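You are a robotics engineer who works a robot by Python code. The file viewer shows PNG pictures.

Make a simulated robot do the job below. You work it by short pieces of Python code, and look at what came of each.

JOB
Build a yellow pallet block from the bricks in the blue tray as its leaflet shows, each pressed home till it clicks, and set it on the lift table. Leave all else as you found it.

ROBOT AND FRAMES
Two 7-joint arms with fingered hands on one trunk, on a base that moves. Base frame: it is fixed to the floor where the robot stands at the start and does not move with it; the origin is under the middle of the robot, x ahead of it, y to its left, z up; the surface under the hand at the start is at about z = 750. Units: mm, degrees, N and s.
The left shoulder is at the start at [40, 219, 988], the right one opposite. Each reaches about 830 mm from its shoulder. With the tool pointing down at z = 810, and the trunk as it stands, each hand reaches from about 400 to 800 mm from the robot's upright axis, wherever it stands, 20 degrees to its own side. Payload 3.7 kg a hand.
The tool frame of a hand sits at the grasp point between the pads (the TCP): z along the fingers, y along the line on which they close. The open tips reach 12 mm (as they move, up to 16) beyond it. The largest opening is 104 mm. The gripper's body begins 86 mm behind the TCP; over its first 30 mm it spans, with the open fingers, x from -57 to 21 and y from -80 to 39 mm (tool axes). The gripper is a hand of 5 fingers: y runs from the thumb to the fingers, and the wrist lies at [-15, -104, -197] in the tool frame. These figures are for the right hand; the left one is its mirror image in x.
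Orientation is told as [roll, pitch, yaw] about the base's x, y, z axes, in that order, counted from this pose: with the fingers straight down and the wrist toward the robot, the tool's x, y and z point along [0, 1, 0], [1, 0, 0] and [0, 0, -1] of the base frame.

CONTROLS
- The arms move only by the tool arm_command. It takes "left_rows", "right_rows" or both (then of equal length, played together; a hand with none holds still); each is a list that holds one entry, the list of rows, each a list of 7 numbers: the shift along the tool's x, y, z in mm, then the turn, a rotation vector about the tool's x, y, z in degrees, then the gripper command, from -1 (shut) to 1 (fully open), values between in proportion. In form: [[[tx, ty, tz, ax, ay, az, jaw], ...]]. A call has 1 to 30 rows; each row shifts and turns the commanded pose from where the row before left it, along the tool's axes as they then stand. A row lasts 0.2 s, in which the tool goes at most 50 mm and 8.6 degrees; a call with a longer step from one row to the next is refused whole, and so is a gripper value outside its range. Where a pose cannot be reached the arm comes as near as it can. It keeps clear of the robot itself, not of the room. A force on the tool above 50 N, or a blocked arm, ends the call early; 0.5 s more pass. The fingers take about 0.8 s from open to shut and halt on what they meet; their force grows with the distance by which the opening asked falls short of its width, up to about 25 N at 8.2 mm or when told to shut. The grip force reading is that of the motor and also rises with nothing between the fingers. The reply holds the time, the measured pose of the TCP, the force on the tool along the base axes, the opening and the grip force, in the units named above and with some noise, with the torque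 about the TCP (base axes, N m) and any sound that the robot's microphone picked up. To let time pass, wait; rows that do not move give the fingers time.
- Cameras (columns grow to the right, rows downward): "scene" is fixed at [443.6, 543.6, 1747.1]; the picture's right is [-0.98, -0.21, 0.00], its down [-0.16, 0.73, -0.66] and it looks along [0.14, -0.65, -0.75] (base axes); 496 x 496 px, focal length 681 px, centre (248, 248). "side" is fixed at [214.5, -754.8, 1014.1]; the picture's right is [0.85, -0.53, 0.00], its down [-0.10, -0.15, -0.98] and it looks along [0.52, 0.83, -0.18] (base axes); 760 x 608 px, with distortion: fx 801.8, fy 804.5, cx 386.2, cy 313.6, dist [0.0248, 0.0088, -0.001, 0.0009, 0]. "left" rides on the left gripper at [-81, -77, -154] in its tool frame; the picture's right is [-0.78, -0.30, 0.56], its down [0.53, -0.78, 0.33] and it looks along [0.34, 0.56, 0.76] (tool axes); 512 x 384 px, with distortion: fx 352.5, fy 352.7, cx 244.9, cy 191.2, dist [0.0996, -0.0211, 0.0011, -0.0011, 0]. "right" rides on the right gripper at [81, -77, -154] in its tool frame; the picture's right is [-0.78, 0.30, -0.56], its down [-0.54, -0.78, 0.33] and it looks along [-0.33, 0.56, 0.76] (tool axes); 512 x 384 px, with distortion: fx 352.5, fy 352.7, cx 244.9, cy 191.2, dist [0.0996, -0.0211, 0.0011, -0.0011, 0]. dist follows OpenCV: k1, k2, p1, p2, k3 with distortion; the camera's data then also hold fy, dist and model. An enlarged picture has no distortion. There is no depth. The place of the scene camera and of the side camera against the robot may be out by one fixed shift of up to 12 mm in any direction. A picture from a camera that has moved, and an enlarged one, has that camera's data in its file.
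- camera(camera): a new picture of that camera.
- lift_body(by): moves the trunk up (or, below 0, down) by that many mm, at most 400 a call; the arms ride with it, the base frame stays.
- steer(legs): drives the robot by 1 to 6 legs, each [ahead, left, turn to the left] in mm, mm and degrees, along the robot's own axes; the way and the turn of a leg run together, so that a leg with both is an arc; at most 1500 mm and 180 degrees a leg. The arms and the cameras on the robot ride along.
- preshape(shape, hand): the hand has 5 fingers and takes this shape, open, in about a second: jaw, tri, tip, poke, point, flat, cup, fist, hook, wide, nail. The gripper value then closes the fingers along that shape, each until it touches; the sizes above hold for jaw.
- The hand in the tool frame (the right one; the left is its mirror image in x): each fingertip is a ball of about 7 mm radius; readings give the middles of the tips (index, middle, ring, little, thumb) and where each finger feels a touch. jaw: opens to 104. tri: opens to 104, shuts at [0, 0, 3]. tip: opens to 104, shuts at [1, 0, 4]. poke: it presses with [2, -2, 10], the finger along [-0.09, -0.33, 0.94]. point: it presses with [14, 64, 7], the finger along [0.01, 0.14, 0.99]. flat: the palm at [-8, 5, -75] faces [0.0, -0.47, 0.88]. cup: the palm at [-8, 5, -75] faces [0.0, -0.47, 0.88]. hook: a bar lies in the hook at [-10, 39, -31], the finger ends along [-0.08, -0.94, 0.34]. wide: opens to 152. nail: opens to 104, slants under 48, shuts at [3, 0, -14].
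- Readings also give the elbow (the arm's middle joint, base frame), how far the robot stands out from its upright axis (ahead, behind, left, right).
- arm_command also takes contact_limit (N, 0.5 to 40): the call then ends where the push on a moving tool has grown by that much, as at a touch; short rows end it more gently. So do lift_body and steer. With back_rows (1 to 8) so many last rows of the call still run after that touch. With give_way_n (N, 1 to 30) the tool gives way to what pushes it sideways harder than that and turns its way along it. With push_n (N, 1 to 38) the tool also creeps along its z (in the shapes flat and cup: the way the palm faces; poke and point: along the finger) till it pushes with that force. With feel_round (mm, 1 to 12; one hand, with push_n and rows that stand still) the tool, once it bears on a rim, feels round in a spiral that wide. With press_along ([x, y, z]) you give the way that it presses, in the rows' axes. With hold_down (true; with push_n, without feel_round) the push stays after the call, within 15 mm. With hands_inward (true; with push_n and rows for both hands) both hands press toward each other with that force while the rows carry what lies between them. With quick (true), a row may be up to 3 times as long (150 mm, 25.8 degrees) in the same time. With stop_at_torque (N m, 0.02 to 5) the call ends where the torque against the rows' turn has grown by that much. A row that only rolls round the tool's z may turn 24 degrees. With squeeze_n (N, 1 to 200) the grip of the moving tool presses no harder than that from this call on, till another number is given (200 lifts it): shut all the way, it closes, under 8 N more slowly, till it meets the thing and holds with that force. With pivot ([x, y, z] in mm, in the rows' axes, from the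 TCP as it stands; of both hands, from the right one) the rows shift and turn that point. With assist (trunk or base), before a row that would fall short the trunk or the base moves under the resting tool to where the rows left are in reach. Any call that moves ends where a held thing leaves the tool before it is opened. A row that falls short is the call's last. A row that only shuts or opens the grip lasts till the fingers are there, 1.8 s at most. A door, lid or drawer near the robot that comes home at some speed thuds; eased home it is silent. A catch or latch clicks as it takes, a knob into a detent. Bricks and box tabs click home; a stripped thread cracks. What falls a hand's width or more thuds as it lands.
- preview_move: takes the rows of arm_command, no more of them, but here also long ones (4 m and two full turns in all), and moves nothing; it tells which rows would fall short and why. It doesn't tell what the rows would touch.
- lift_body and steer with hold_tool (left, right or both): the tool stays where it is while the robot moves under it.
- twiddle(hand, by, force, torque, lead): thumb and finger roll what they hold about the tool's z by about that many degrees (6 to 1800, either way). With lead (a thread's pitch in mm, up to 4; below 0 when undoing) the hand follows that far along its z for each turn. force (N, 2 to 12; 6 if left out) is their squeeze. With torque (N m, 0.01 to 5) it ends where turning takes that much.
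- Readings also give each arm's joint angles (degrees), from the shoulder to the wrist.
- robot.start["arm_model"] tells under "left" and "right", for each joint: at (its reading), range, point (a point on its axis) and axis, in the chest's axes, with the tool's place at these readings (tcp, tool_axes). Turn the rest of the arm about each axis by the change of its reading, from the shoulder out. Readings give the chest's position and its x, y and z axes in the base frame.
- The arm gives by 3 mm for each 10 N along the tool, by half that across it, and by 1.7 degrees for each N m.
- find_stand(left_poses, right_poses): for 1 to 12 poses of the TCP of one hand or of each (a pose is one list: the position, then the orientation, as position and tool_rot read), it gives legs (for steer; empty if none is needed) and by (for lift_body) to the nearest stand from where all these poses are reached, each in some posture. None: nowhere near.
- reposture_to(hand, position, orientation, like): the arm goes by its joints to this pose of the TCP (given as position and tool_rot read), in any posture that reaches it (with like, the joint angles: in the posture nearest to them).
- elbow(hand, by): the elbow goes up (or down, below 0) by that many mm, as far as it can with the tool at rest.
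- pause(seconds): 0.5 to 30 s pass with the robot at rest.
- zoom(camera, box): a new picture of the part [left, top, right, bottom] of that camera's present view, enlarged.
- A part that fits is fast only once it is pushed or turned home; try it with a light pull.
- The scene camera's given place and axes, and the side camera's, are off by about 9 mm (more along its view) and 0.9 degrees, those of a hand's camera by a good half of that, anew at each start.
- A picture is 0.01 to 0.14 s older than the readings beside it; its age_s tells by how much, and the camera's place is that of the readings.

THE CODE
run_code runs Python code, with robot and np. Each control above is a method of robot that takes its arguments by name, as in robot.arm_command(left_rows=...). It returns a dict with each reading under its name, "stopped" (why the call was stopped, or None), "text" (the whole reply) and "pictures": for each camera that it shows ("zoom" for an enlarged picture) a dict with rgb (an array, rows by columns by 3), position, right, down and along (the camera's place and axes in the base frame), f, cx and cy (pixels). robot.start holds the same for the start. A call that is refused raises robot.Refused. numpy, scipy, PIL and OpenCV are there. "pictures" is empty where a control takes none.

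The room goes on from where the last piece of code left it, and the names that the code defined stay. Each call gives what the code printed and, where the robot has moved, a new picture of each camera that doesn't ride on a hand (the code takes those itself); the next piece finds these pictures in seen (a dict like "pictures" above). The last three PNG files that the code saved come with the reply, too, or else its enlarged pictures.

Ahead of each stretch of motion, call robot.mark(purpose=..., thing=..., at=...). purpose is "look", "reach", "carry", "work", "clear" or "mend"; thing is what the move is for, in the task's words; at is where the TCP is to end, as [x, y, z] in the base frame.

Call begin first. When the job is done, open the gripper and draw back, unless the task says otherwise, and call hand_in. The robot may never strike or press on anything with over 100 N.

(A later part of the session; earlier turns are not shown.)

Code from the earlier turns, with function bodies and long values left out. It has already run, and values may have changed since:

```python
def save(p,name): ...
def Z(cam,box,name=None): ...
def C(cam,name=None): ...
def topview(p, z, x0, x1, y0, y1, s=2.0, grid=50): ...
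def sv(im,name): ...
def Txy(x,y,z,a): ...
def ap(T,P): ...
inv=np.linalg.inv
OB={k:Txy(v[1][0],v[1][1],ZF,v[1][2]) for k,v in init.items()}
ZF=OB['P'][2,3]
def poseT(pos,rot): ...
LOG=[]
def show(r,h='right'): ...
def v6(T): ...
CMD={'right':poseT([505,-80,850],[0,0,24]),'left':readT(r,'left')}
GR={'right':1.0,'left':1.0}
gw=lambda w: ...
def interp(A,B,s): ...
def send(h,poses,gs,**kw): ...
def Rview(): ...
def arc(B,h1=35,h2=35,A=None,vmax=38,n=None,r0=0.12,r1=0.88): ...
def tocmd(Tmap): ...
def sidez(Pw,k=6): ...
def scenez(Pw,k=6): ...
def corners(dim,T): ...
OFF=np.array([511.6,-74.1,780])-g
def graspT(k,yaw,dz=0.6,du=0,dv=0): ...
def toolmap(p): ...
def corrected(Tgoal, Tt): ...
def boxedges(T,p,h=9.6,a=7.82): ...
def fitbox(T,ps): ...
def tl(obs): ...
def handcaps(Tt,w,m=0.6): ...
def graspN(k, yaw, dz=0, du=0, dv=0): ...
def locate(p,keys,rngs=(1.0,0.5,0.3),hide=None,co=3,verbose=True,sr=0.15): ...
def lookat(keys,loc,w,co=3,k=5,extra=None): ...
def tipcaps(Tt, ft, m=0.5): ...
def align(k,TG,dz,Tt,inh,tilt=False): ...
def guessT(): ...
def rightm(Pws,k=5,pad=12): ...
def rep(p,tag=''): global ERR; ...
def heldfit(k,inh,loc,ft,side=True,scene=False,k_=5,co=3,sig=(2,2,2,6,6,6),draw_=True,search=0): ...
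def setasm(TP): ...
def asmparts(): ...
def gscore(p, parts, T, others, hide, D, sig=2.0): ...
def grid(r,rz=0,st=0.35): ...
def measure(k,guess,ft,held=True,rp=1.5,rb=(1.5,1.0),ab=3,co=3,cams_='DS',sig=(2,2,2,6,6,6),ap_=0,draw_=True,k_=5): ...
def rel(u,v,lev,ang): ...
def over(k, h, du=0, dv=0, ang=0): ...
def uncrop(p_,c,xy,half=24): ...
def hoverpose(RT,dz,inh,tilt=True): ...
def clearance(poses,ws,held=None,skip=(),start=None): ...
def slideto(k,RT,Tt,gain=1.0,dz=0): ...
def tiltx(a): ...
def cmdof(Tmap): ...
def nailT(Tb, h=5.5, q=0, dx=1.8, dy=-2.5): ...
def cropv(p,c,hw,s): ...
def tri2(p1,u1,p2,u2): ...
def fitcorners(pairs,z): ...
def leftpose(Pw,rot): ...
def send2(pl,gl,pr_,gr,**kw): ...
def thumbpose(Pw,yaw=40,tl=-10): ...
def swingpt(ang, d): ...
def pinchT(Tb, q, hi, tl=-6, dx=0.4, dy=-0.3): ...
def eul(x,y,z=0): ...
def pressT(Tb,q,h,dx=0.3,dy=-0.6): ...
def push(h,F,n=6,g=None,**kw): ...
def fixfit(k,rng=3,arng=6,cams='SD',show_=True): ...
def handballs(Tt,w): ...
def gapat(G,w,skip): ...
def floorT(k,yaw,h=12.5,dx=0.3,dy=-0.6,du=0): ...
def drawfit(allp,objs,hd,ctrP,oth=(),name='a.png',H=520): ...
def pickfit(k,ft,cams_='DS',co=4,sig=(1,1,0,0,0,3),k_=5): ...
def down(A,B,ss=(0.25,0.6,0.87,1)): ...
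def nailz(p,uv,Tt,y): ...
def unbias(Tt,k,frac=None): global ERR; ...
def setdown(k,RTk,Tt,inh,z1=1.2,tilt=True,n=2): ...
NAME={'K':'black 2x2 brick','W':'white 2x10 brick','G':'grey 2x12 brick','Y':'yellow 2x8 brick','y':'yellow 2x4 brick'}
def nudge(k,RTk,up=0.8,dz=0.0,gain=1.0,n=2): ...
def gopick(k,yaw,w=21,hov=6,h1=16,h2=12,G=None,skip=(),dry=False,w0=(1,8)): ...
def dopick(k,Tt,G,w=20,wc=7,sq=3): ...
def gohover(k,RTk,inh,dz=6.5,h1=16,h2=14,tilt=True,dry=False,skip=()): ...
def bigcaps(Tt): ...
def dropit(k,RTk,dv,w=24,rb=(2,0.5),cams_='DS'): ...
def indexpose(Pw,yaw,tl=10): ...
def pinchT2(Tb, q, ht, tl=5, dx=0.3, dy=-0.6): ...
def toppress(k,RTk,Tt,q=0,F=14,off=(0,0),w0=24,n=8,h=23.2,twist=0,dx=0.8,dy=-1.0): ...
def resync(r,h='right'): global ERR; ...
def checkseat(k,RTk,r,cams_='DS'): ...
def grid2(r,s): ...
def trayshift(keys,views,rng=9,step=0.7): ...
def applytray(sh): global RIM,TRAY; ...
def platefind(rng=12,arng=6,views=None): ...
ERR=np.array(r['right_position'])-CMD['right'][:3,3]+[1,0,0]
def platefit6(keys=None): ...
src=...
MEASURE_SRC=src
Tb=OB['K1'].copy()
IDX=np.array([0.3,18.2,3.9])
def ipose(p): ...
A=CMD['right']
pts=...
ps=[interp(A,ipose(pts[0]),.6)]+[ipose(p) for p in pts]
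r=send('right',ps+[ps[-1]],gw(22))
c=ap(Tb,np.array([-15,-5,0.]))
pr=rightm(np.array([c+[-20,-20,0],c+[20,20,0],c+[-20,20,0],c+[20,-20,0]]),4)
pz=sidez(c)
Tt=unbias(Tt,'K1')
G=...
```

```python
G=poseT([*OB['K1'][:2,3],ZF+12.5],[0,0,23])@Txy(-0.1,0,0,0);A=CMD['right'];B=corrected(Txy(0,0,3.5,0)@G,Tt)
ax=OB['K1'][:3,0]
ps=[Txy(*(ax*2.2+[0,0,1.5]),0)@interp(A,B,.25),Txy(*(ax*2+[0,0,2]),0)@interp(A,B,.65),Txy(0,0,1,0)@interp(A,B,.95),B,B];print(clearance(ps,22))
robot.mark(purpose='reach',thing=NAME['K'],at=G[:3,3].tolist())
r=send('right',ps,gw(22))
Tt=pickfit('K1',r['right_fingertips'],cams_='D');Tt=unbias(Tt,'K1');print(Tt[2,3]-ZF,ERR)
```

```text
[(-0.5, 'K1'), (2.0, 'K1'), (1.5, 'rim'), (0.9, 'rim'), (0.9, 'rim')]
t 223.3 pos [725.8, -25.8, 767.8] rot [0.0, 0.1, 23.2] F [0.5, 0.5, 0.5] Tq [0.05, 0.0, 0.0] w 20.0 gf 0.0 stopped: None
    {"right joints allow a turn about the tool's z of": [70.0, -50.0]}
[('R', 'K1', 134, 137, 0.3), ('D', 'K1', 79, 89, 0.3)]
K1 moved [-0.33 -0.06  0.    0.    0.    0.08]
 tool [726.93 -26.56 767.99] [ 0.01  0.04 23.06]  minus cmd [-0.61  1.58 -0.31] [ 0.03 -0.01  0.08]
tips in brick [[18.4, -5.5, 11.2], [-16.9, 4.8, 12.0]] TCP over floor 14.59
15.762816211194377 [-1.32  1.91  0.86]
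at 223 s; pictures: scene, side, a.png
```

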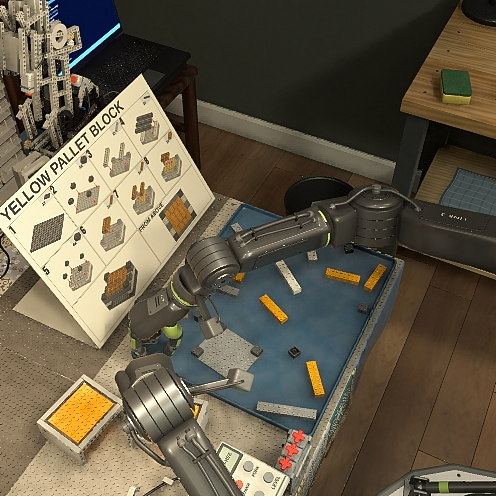

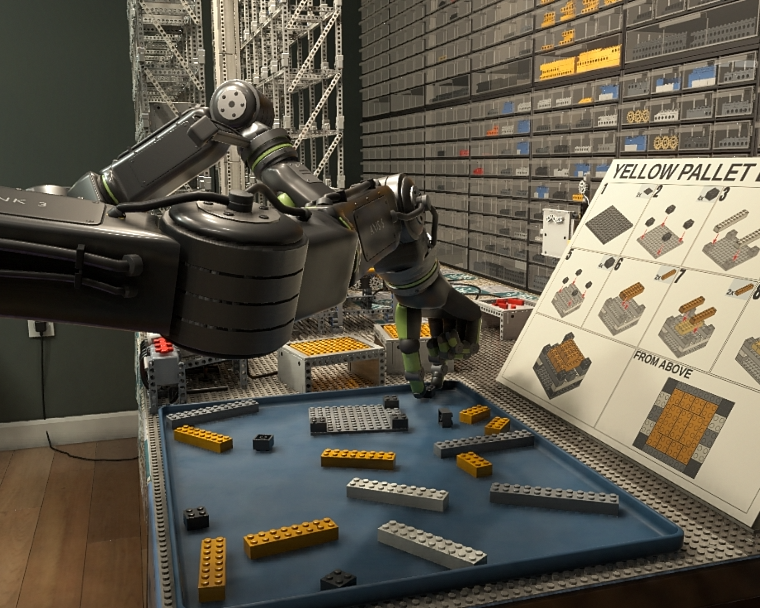

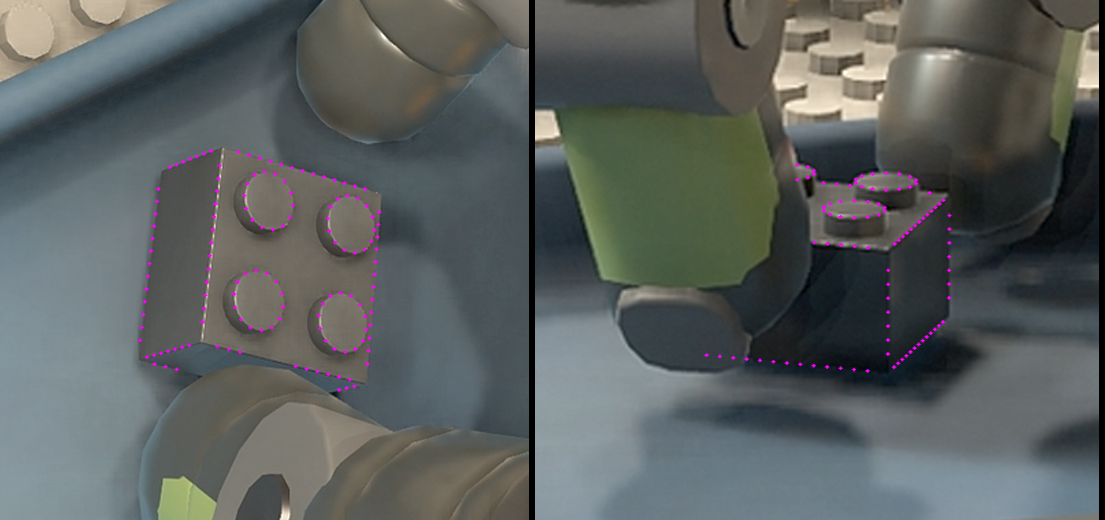

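```python
G=poseT([*OB['K1'][:2,3],ZF+12.5],[0,0,25])@Txy(-0.1,0.2,0,0)
r=dopick('K1',Tt,G,w=21)
RT1=rel(-40,32,0,0);INHK=inv(poseT([0,0,11.6],[0,0,0])@Txy(0.0,0.6,0,0))@eul(0,2.4,2.8);inh=INHK.copy();ERR=ERR+[0.8,-0.3,0]
r=gohover('K1',RT1,inh,dz=5.5,h1=26,h2=22)
if not r['stopped']:
    Tt,inh=measure('K1',inh,r['right_fingertips'],held=True,rp=1.5,rb=(2,1.0),ab=5,cams_='D')
    print(v6(OB['P']),v6(inv(OB['P']@RT1)@OB['K1']))
```

```text
t 225.1 pos [726.0, -27.6, 766.1] rot [-0.1, -0.3, 25.1] F [-0.1, 0.4, 1.1] Tq [0.0, 0.01, -0.01] w 10.8 gf 3.0 stopped: None
    {'left_mean force': [0.07, 0.0, -0.08], 'right_mean force': [0.24, -0.65, 0.87], 'right_touch': [[2.3, 7.5, 4.0], None, None, None, None], "right joints allow a turn about the tool's z of": [70.0, -50.0]}
[[1.9, 9.2, 4.3], [-8.6, -2.5, -49.4], [-25.3, -6.3, -58.3], [-35.6, -7.5, -64.3], [0.3, -12.0, 2.8]]
13 [  0.12  -2.4  -27.7 ] [(5.2, 'rim'), (5.3, 'rim'), (8.4, 'rim'), (12.5, 'rim'), (17.0, 'K2'), (15.5, 'K2'), (15.8, 'K2'), (17.0, 'K2'), (21.0, 'P'), (18.0, 'P'), (13.6, 'P'), (10.3, 'P'), (3.8, 'P')]
t 228.3 pos [590.4, -15.8, 771.9] rot [0.1, -2.6, -27.2] F [-0.5, -0.1, 0.2] Tq [0.01, -0.02, 0.02] w 10.3 gf 3.3 stopped: None
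    {'right_touch': [[1.7, 6.1, 3.1], None, None, None, [0.8, -8.6, 3.9]], "right joints allow a turn about the tool's z of": [80.0, -200.0]}
[[1.9, 9.2, 4.3], [-7.7, -2.9, -53.2], [-24.5, -5.3, -60.9], [-35.4, -7.2, -66.3], [0.6, -12.5, 2.8]]
plate moved [-0.14 -0.22  0.  ]
 tool [592.44 -15.57 772.71] [  0.18  -2.53 -27.36]  minus cmd [ 0.44  0.48 -0.14] [ 0.06 -0.13  0.34]
[('R', 'K1', 72, 74, 0.32), ('D', 'K1', 60, 71, 0.4)]
in hand [ 1.78 -1.62 12.27  2.92 -0.64 -6.24]  tips in brick [[10.3, -1.1, 8.5], [-11.4, -0.1, 8.9]]
[614.23 -60.7  750.82   0.01   0.02 -24.9 ] [ 0.6   1.44  3.74 -0.6   0.38  3.77]
at 228 s; pictures: scene, side, a.png
```

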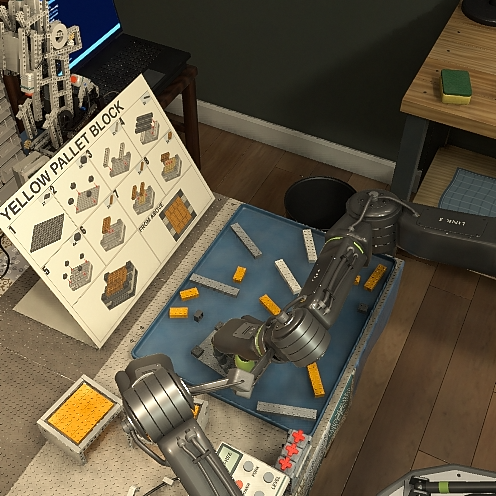

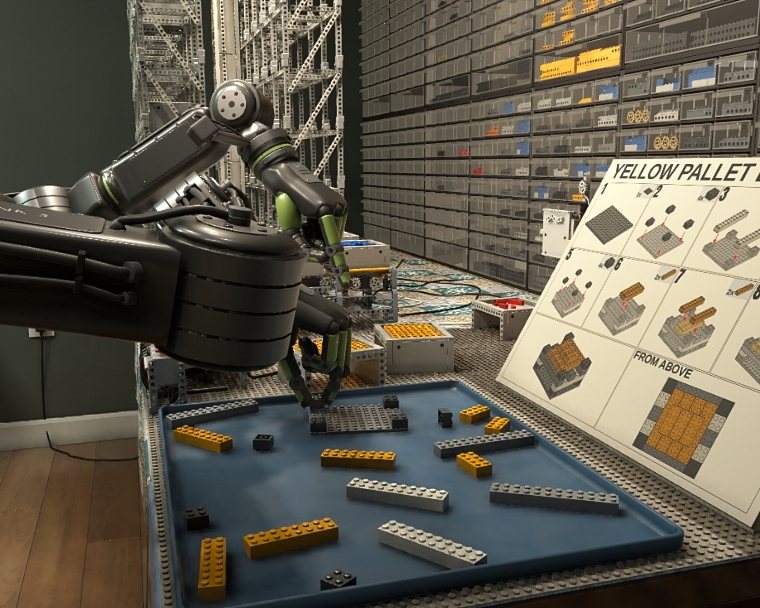

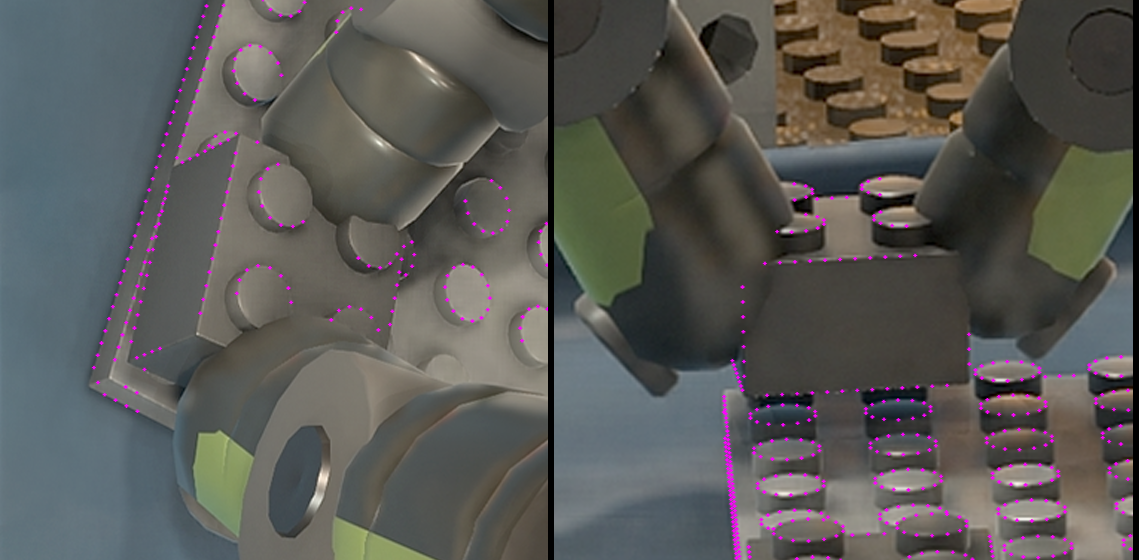

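```python
import inspect, time
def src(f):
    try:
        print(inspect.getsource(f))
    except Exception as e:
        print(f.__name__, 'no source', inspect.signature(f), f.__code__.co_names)
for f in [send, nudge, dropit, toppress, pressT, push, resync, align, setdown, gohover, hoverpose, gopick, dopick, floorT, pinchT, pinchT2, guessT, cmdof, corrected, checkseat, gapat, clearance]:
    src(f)
```

```text
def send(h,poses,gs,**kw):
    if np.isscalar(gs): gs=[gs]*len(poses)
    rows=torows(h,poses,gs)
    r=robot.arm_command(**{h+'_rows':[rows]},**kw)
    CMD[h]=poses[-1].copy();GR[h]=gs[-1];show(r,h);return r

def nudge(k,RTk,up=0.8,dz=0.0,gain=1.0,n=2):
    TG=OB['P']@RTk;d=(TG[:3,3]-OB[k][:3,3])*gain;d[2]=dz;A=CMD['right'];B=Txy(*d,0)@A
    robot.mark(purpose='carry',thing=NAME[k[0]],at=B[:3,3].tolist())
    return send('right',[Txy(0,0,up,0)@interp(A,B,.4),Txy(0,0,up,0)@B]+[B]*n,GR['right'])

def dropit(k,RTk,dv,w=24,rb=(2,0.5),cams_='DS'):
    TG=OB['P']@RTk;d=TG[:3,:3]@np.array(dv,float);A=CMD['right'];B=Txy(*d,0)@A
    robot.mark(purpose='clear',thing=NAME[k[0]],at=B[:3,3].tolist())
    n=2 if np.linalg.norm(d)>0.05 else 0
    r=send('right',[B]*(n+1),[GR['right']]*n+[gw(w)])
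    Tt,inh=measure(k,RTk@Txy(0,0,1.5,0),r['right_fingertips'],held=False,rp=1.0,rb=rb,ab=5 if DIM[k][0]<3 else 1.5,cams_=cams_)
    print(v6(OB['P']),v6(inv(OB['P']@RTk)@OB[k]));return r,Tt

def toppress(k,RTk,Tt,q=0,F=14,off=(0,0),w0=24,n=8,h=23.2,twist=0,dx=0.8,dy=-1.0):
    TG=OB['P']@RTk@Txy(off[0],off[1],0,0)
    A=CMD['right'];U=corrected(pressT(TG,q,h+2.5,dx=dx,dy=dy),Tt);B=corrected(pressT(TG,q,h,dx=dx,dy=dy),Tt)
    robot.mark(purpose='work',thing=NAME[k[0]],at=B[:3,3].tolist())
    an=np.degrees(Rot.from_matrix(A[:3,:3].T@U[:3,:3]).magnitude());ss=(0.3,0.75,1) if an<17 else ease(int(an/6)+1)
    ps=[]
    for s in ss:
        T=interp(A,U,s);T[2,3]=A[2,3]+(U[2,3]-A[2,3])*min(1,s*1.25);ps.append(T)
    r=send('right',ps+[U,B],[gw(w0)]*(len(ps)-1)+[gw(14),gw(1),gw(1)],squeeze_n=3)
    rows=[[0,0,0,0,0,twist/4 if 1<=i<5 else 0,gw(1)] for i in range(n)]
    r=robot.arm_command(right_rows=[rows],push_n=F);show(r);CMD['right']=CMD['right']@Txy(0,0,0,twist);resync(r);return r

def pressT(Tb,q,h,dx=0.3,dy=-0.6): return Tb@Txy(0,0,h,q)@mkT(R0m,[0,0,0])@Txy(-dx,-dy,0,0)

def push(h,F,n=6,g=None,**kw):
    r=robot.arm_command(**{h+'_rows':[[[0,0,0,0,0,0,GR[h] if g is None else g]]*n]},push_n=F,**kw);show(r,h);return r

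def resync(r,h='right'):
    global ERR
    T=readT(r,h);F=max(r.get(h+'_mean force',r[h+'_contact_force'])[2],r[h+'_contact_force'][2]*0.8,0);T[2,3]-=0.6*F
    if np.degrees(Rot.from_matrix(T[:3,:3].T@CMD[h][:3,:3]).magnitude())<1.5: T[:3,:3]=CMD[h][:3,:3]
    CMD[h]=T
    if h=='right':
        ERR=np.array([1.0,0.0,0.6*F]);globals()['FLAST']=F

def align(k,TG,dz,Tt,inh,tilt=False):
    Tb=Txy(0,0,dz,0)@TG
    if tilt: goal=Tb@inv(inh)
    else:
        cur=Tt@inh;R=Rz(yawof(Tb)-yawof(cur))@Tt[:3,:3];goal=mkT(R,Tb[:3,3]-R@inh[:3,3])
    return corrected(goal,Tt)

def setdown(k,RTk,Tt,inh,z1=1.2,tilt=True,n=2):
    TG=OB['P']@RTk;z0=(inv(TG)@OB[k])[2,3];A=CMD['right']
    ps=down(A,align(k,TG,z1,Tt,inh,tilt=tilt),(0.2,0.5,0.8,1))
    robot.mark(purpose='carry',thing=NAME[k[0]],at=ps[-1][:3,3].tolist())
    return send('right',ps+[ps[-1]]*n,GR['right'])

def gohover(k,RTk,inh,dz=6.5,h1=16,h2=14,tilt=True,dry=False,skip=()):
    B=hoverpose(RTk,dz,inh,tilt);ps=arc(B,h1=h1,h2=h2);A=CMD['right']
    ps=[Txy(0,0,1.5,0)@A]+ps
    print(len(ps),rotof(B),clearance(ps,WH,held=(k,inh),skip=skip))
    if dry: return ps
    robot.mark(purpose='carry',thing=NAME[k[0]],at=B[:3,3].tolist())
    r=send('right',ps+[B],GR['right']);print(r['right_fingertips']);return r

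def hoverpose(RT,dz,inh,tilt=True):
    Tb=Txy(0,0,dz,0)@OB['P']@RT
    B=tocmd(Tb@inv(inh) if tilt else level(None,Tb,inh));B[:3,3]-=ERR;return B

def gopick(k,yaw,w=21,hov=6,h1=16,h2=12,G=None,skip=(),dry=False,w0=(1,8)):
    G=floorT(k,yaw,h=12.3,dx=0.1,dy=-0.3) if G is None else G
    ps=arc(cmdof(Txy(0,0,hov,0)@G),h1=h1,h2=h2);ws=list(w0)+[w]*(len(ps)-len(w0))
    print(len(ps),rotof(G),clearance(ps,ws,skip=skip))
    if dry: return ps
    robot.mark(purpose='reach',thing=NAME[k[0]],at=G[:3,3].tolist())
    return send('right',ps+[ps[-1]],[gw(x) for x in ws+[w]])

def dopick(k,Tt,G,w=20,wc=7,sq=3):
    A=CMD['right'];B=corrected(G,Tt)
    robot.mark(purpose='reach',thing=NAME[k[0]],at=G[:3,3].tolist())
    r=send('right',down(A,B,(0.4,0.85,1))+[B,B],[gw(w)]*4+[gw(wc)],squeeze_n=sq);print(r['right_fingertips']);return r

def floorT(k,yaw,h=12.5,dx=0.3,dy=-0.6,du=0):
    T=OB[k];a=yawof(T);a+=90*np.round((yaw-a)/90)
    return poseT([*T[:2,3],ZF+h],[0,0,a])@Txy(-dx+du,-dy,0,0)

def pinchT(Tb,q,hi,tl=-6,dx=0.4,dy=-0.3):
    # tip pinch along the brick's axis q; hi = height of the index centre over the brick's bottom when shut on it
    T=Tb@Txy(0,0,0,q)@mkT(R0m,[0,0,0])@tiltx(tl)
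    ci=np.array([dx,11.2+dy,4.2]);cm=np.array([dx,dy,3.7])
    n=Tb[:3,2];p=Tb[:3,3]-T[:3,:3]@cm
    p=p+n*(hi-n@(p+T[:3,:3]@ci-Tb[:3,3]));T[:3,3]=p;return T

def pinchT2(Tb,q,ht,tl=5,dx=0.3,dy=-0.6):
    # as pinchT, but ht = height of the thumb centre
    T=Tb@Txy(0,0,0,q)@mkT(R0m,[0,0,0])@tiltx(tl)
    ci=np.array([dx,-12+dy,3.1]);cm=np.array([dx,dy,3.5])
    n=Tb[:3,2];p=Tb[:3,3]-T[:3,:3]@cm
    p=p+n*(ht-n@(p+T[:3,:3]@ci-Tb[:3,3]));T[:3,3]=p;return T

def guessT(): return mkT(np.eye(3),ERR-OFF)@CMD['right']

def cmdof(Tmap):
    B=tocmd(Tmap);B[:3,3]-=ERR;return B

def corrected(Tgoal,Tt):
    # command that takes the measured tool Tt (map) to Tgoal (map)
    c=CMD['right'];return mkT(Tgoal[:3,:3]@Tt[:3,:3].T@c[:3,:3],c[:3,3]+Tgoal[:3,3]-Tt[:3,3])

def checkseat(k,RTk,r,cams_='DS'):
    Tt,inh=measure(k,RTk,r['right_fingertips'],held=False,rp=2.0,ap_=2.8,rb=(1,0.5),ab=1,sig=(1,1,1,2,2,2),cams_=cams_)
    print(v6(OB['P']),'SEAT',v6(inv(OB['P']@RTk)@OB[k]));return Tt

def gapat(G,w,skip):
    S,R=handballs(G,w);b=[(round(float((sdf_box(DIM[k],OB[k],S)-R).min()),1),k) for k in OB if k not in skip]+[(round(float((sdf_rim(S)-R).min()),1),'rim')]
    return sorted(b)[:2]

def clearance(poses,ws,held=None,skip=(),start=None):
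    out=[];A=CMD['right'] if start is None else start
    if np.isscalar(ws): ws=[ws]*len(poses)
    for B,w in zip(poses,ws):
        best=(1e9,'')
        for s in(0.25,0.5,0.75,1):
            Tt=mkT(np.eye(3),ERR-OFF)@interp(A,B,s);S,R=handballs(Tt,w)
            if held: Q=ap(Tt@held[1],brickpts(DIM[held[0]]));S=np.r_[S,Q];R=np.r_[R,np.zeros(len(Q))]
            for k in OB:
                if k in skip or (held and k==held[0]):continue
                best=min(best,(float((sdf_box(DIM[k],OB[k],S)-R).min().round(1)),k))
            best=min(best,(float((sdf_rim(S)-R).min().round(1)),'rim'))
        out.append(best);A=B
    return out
at 228 s; pictures: none, as the robot has not moved
```

```python
print(MEASURE_SRC)
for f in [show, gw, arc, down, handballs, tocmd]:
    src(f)
print(v6(OB['P']), v6(inv(OB['P']@RT1)@OB['K1']), v6(inh), ERR, OFF)
p=C('scene'); save(p,'/tmp/a.png') if False else None
import inspect
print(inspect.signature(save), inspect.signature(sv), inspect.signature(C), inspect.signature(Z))
```

```text
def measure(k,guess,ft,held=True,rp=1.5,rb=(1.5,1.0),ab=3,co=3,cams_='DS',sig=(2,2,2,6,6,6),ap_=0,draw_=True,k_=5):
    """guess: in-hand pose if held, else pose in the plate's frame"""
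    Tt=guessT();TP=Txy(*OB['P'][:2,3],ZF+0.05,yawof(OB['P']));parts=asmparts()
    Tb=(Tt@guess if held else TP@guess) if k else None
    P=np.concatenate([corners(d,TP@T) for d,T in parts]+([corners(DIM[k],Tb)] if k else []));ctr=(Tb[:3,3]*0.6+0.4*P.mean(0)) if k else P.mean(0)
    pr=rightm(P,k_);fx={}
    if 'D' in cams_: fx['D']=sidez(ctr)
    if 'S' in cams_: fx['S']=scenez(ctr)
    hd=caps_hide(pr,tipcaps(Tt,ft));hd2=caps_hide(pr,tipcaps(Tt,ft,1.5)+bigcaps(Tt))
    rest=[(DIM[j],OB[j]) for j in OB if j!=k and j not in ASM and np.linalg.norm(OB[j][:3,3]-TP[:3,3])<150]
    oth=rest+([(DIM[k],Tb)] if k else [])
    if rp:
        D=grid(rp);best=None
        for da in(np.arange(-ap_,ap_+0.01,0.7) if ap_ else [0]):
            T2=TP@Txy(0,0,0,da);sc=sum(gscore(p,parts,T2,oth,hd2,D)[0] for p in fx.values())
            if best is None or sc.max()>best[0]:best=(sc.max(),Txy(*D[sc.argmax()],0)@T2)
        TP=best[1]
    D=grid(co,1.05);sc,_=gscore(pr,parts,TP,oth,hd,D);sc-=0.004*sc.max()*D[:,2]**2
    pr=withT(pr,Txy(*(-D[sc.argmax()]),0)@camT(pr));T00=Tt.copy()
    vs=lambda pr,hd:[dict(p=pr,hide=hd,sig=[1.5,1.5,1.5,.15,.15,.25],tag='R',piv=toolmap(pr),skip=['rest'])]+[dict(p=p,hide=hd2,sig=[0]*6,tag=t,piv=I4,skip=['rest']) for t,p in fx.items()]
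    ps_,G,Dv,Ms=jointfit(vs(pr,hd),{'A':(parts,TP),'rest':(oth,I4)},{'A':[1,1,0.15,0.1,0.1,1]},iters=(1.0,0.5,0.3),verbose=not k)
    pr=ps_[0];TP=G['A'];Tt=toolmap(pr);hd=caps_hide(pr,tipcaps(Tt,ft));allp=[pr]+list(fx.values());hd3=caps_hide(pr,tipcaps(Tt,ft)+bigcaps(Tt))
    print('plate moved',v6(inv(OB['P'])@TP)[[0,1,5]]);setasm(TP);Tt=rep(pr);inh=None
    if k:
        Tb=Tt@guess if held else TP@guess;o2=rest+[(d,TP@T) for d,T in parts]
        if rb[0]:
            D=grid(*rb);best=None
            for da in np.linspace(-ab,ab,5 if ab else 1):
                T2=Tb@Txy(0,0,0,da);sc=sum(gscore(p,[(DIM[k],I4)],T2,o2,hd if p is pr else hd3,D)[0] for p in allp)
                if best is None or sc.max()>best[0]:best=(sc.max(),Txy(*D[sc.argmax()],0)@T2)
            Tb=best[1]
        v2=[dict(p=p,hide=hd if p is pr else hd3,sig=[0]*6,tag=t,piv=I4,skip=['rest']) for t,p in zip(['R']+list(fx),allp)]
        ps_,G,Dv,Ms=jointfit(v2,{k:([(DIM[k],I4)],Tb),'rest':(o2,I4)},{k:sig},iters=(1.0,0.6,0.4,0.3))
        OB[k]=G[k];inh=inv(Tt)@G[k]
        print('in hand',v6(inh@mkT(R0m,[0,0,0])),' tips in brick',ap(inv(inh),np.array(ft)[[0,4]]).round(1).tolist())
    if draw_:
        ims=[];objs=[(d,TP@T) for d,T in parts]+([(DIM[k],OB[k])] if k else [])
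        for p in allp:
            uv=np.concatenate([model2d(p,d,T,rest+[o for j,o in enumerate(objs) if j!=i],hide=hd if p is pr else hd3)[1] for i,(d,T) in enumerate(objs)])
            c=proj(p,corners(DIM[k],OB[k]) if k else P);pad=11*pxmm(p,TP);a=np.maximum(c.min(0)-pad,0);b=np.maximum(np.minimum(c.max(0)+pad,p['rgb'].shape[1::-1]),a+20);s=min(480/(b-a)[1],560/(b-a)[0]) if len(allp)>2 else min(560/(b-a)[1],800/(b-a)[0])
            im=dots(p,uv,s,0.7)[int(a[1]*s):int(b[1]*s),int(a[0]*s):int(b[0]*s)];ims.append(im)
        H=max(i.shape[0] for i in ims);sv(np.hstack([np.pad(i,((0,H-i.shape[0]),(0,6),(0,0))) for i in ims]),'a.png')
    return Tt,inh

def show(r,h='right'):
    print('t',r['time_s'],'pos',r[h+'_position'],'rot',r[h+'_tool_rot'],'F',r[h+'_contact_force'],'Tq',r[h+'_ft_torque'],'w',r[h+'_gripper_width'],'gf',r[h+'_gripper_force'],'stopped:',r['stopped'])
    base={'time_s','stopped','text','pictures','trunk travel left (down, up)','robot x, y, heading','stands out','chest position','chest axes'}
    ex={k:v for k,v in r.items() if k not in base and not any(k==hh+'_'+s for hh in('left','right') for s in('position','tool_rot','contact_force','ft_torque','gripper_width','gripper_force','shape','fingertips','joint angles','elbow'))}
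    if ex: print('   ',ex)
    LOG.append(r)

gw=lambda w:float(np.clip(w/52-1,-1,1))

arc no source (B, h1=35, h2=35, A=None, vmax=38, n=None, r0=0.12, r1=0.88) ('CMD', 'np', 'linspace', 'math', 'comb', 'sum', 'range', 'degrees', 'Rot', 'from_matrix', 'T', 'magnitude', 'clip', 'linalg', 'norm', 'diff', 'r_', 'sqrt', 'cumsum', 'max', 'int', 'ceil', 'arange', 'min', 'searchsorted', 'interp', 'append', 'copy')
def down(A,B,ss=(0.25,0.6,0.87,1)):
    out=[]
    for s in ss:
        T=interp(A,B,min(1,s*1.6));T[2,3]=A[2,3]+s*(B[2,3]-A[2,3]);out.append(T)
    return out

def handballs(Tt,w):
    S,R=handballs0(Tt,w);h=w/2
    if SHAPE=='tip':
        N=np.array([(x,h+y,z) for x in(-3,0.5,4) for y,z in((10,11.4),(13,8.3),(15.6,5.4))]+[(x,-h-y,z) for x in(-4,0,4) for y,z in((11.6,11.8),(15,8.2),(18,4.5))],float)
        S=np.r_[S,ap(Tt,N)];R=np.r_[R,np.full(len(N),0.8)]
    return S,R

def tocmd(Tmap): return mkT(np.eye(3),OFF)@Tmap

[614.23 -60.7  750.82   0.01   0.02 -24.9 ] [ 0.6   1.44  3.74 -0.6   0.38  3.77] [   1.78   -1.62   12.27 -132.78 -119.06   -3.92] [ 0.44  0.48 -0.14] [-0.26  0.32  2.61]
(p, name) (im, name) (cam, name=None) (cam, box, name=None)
at 228 s; pictures: none, as the robot has not moved
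```

```python
TG=OB['P']@RT1@Txy(-0.5,0,0,0)
A=CMD['right'];B=align('K1',TG,3.4,Tt,inh,tilt=False)
robot.mark(purpose='carry',thing=NAME['K'],at=B[:3,3].tolist())
r=send('right',[interp(A,B,.5),B,B,B],GR['right'])
Tt,inh=measure('K1',inh,r['right_fingertips'],cams_='D')
print(v6(inv(OB['P']@RT1)@OB['K1']))
```

```text
t 229.2 pos [587.9, -17.1, 771.6] rot [0.1, -2.5, -31.1] F [-0.3, -0.7, 1.5] Tq [0.01, -0.01, 0.03] w 10.3 gf 3.0 stopped: None
    {'left_mean force': [0.17, -0.29, -0.19], 'right_mean force': [0.49, -0.03, 0.38], 'right_touch': [[0.8, 6.3, 3.0], None, None, None, [0.5, -8.8, 4.0]], "right joints allow a turn about the tool's z of": [80.0, -230.0]}
plate moved [-0.01  0.31 -0.02]
 tool [590.35 -15.82 772.22] [  0.11  -2.46 -31.14]  minus cmd [ 0.09  1.08 -0.29] [-0.   -0.06  0.33]
[('R', 'K1', 71, 73, 0.26), ('D', 'K1', 66, 72, 0.42)]
in hand [ 1.87 -1.76 12.09  3.19 -0.63 -6.12]  tips in brick [[10.4, -1.2, 8.4], [-11.3, -0.2, 8.7]]
[-1.22  0.15  3.47 -0.62  0.75 -0.11]
at 229 s; pictures: scene, side, a.png
```

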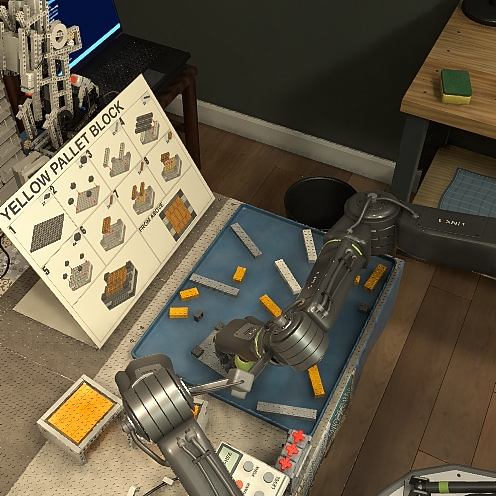

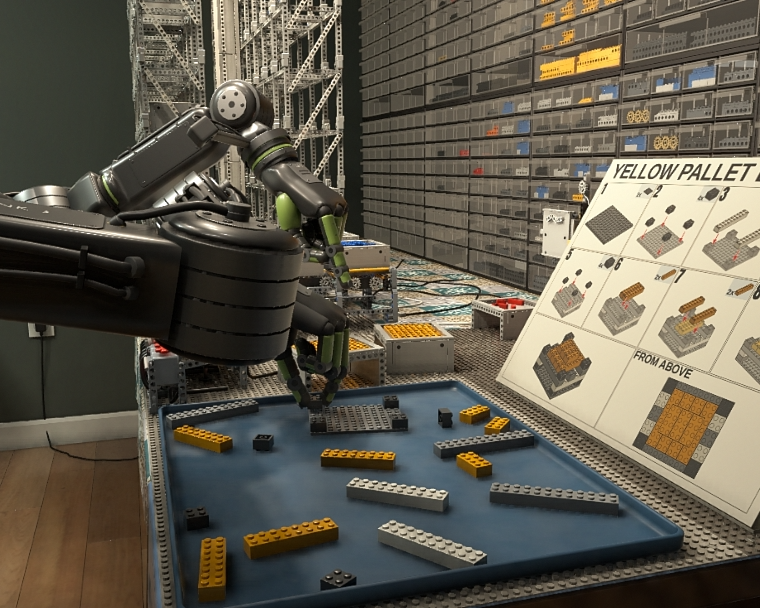

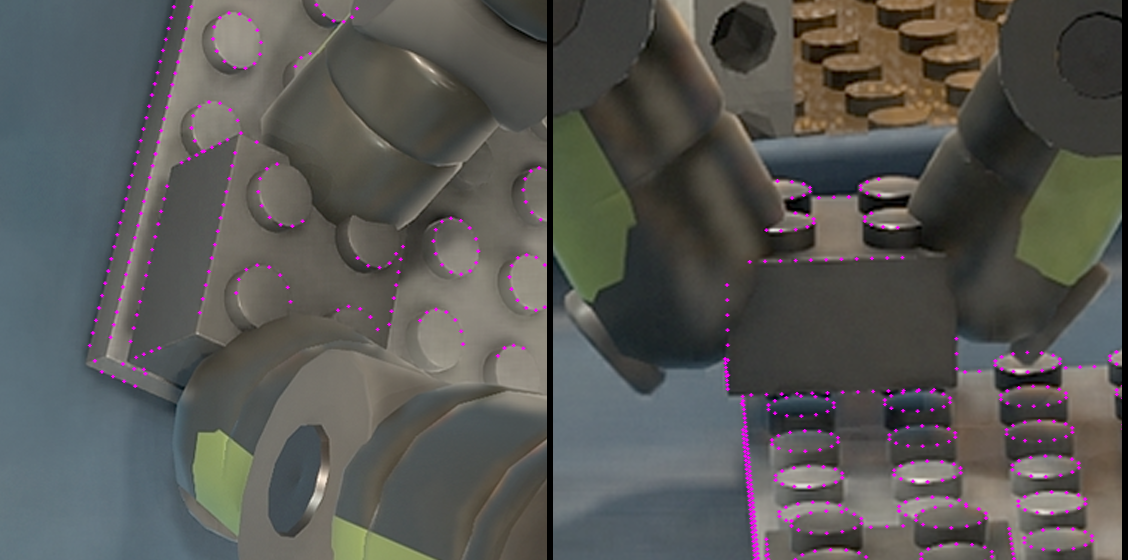

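```python
r,Tt=dropit('K1',RT1,[0,0,0],cams_='D')
```

```text
t 230.5 pos [588.0, -17.2, 771.7] rot [0.0, -2.5, -31.1] F [-0.4, 0.1, 0.2] Tq [0.04, 0.01, -0.03] w 24.4 gf 0.0 stopped: None
    {'left_mean force': [-0.22, 0.11, -0.11], 'right_mean force': [-0.21, -0.09, 0.14], "right joints allow a turn about the tool's z of": [80.0, -230.0]}
plate moved [ 0.01  0.14 -0.01]
 tool [590.57 -15.88 772.35] [  0.09  -2.5  -31.11]  minus cmd [ 0.31  1.02 -0.17] [-0.03 -0.11  0.36]
[('R', 'K1', 144, 147, 0.3), ('D', 'K1', 119, 125, 0.42)]
in hand [ 1.89 -0.82 14.05 -2.9  -0.58 -6.14]  tips in brick [[19.4, -2.5, 9.5], [-18.6, 0.2, 11.2]]
[614.42 -60.28 750.72   0.01   0.   -24.93] [ 0.03 -0.04  1.74 -0.91 -5.36 -0.05]
at 231 s; pictures: scene, side, a.png
```

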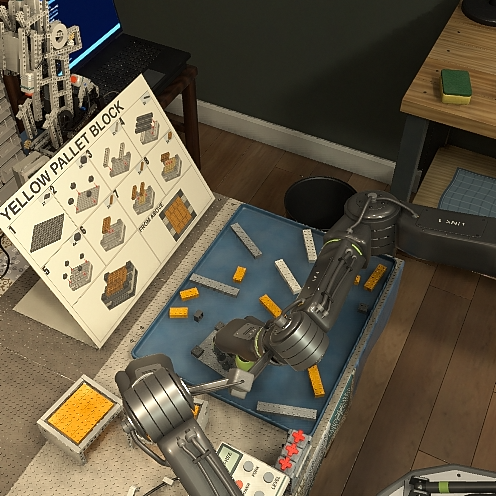

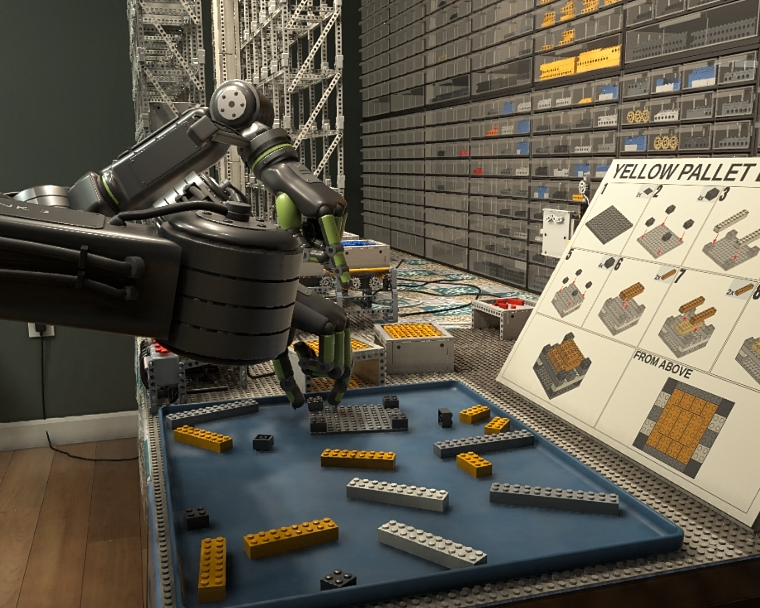

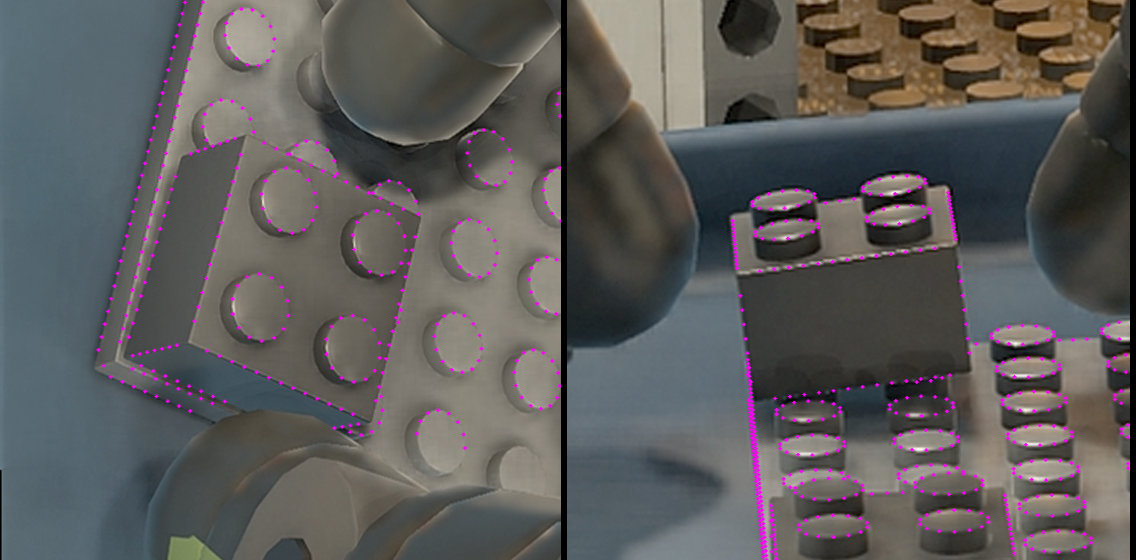

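```python
def liftoff(dz=10,w=1):
    global ERR
    A=CMD['right'];B=Txy(0,0,dz+0.6*FLAST,0)@A
    robot.mark(purpose='clear',thing='pallet block',at=B[:3,3].tolist())
    r=send('right',[interp(A,B,.55),B,B],gw(w));ERR=np.array([1.0,0.5,0.0]);return r
r=toppress('K1',RT1,Tt,q=0,F=14,off=(0.8,0),n=7)
r=liftoff(6)
Tt=checkseat('K1',RT1,r,cams_='D')
```

```text
t 232.8 pos [590.4, -14.6, 780.4] rot [0.0, 0.2, -25.0] F [-0.3, 0.2, 0.7] Tq [-0.04, 0.02, 0.0] w 0.0 gf 2.7 stopped: None
    {'right_touch': [[2.8, 3.2, 10.1], None, None, None, None], "right joints allow a turn about the tool's z of": [80.0, -190.0]}
t 234.5 pos [590.7, -16.1, 777.4] rot [0.1, -0.1, -25.1] F [-1.9, -0.2, 14.2] Tq [-0.02, 0.09, -0.02] w 0.0 gf 3.2 stopped: None
    {'left_mean force': [0.09, 0.0, -0.08], 'right_mean force': [-0.68, -0.55, 10.67], 'right_touch': [[0.6, 4.2, 8.0], None, None, None, [-5.8, -9.0, 9.5]], "right joints allow a turn about the tool's z of": [80.0, -190.0]}
t 235.3 pos [588.1, -15.0, 779.0] rot [-0.1, 0.1, -24.9] F [1.5, 0.9, 0.7] Tq [0.02, 0.01, 0.01] w 0.0 gf 3.3 stopped: None
    {'right_touch': [[-1.0, 4.4, 8.9], None, None, None, [-1.7, -6.7, 8.4]], "right joints allow a turn about the tool's z of": [80.0, -190.0]}
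plate moved [-2.3   1.03 -0.37]
 tool [590.99 -12.73 781.07] [ -0.11   0.11 -24.92]  minus cmd [ 0.29  3.37 -2.33] [-0.13 -0.    0.36]
[('R', 'K1', 44, 78, 0.49), ('D', 'K1', 83, 126, 0.33)]
in hand [ 0.24 -1.11 24.33 -2.34 -3.29  0.28]  tips in brick [[5.8, 0.1, 19.9], [-3.3, -2.2, 22.0]]
[612.76 -58.38 750.86  -0.09  -0.   -25.3 ] SEAT [ 0.01 -0.04  0.13 -3.31 -2.23  0.1 ]
at 236 s; pictures: scene, side, a.png
```

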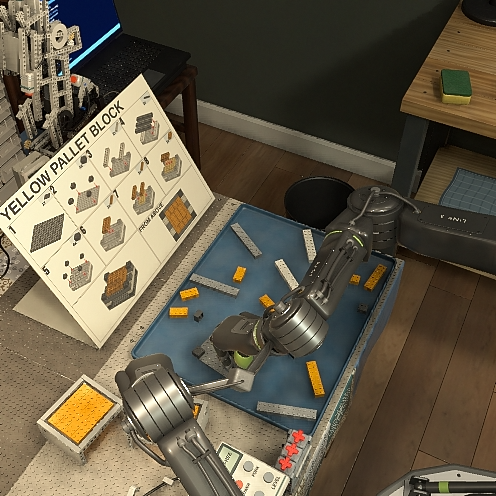

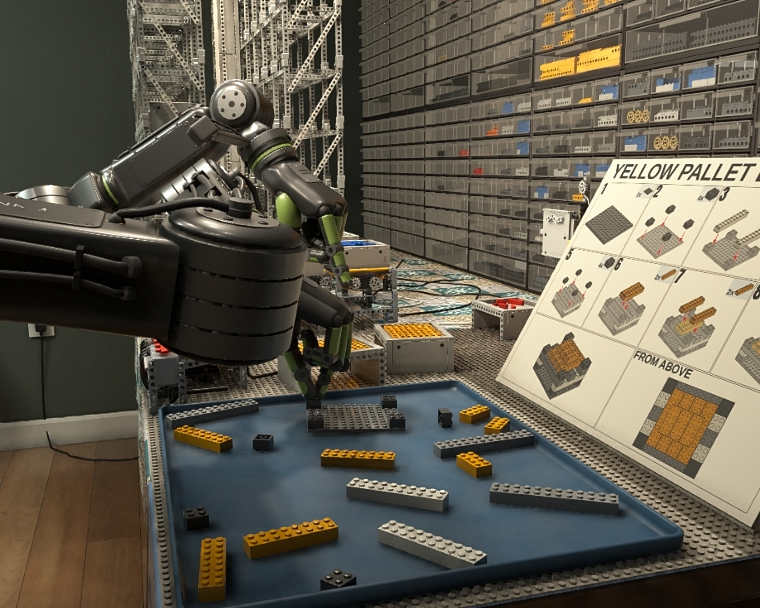

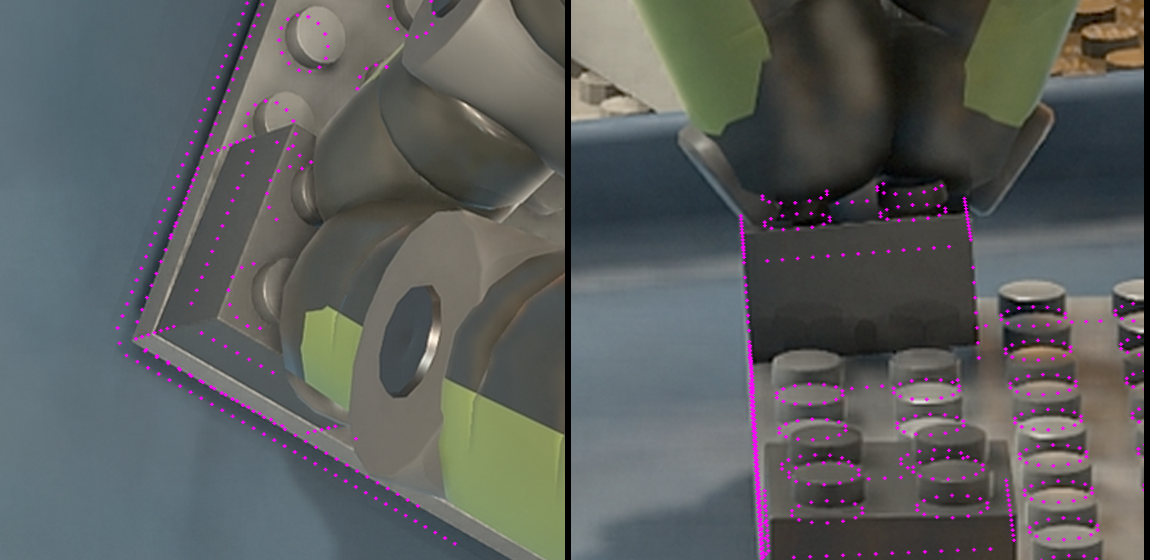

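```python
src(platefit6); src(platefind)
p=Z('side',[285,375,425,450]);save(p,'b.png')
p=Z('scene',[180,320,270,400]);save(p,'c.png')
for r_ in LOG[-3:]: print(r_['text'][:1200]);print('---')
```

```text
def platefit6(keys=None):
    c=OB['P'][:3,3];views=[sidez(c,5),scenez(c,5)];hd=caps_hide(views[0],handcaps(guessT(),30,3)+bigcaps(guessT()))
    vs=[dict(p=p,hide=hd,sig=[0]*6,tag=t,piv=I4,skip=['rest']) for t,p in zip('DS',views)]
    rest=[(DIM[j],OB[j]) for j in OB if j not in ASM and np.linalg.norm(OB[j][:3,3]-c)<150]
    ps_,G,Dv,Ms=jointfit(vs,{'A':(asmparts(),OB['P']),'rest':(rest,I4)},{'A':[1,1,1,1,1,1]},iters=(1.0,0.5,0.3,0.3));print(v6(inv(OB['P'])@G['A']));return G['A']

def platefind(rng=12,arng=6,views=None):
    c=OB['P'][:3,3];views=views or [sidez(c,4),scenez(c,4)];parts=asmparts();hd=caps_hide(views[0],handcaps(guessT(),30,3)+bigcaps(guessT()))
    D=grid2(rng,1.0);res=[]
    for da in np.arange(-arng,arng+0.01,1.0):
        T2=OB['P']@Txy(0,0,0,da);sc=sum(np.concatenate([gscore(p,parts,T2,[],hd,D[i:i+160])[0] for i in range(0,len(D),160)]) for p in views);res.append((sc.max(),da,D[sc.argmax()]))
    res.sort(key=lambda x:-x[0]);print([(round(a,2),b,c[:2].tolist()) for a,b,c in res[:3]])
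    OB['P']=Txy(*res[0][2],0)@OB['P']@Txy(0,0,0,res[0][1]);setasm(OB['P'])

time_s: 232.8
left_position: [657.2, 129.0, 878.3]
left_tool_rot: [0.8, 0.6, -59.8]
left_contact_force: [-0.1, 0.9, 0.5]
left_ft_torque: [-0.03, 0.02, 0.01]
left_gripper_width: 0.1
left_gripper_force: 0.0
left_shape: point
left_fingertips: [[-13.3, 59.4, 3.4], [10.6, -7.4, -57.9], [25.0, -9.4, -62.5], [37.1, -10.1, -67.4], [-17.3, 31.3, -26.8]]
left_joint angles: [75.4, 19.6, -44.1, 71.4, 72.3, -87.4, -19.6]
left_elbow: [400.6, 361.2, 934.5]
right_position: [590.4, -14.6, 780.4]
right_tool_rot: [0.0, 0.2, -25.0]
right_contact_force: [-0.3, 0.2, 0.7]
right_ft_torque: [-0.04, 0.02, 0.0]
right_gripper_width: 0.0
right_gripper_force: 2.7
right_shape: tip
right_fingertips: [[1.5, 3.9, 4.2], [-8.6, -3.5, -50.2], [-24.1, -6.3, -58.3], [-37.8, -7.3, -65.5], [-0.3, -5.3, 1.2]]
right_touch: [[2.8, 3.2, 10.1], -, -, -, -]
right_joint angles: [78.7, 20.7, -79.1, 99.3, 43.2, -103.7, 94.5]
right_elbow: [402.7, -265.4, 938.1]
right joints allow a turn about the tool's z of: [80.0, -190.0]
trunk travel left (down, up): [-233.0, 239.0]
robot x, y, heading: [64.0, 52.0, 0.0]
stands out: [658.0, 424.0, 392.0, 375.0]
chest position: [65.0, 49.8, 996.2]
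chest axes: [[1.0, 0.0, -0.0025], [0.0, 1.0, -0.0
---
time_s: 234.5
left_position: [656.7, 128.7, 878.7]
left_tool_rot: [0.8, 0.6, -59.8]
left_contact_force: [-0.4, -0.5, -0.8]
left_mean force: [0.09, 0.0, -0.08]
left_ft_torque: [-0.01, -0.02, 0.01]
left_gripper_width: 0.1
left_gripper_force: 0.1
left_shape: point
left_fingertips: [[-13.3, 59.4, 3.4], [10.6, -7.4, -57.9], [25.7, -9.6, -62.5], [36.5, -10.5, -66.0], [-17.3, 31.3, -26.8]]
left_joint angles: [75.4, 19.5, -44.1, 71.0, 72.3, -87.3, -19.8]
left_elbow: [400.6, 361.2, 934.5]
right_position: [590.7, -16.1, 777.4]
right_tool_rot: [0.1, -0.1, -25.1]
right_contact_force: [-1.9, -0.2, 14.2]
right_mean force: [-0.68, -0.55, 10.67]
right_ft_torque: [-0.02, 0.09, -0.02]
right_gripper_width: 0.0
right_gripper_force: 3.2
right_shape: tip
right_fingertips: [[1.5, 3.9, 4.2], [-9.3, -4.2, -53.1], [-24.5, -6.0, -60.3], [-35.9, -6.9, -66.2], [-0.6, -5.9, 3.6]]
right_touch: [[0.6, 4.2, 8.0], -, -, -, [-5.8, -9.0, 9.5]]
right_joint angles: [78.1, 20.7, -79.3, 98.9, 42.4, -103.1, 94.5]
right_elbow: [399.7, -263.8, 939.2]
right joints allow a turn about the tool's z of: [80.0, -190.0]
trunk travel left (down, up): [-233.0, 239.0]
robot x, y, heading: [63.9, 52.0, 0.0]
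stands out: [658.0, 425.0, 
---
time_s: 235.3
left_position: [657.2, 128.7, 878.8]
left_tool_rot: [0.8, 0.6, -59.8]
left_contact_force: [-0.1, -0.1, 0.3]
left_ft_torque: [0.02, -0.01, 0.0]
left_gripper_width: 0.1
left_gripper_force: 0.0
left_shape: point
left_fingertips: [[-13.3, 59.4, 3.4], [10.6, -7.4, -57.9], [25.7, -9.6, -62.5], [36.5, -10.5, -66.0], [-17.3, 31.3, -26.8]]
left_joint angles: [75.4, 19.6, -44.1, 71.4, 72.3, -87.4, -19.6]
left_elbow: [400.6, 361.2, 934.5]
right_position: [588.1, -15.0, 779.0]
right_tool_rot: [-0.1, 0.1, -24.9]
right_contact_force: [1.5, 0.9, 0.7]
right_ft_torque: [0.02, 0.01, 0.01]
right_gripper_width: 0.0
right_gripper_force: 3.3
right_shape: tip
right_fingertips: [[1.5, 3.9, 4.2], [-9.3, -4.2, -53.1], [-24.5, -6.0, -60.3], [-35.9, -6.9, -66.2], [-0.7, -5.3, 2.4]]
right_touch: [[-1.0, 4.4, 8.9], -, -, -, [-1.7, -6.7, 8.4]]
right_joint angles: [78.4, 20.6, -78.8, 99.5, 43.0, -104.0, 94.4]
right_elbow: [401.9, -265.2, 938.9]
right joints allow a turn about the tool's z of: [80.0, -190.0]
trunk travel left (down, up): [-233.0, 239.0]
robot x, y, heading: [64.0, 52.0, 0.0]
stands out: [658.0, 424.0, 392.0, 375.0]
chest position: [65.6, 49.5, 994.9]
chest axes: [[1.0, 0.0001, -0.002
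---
at 236 s; pictures: b.png, c.png
```

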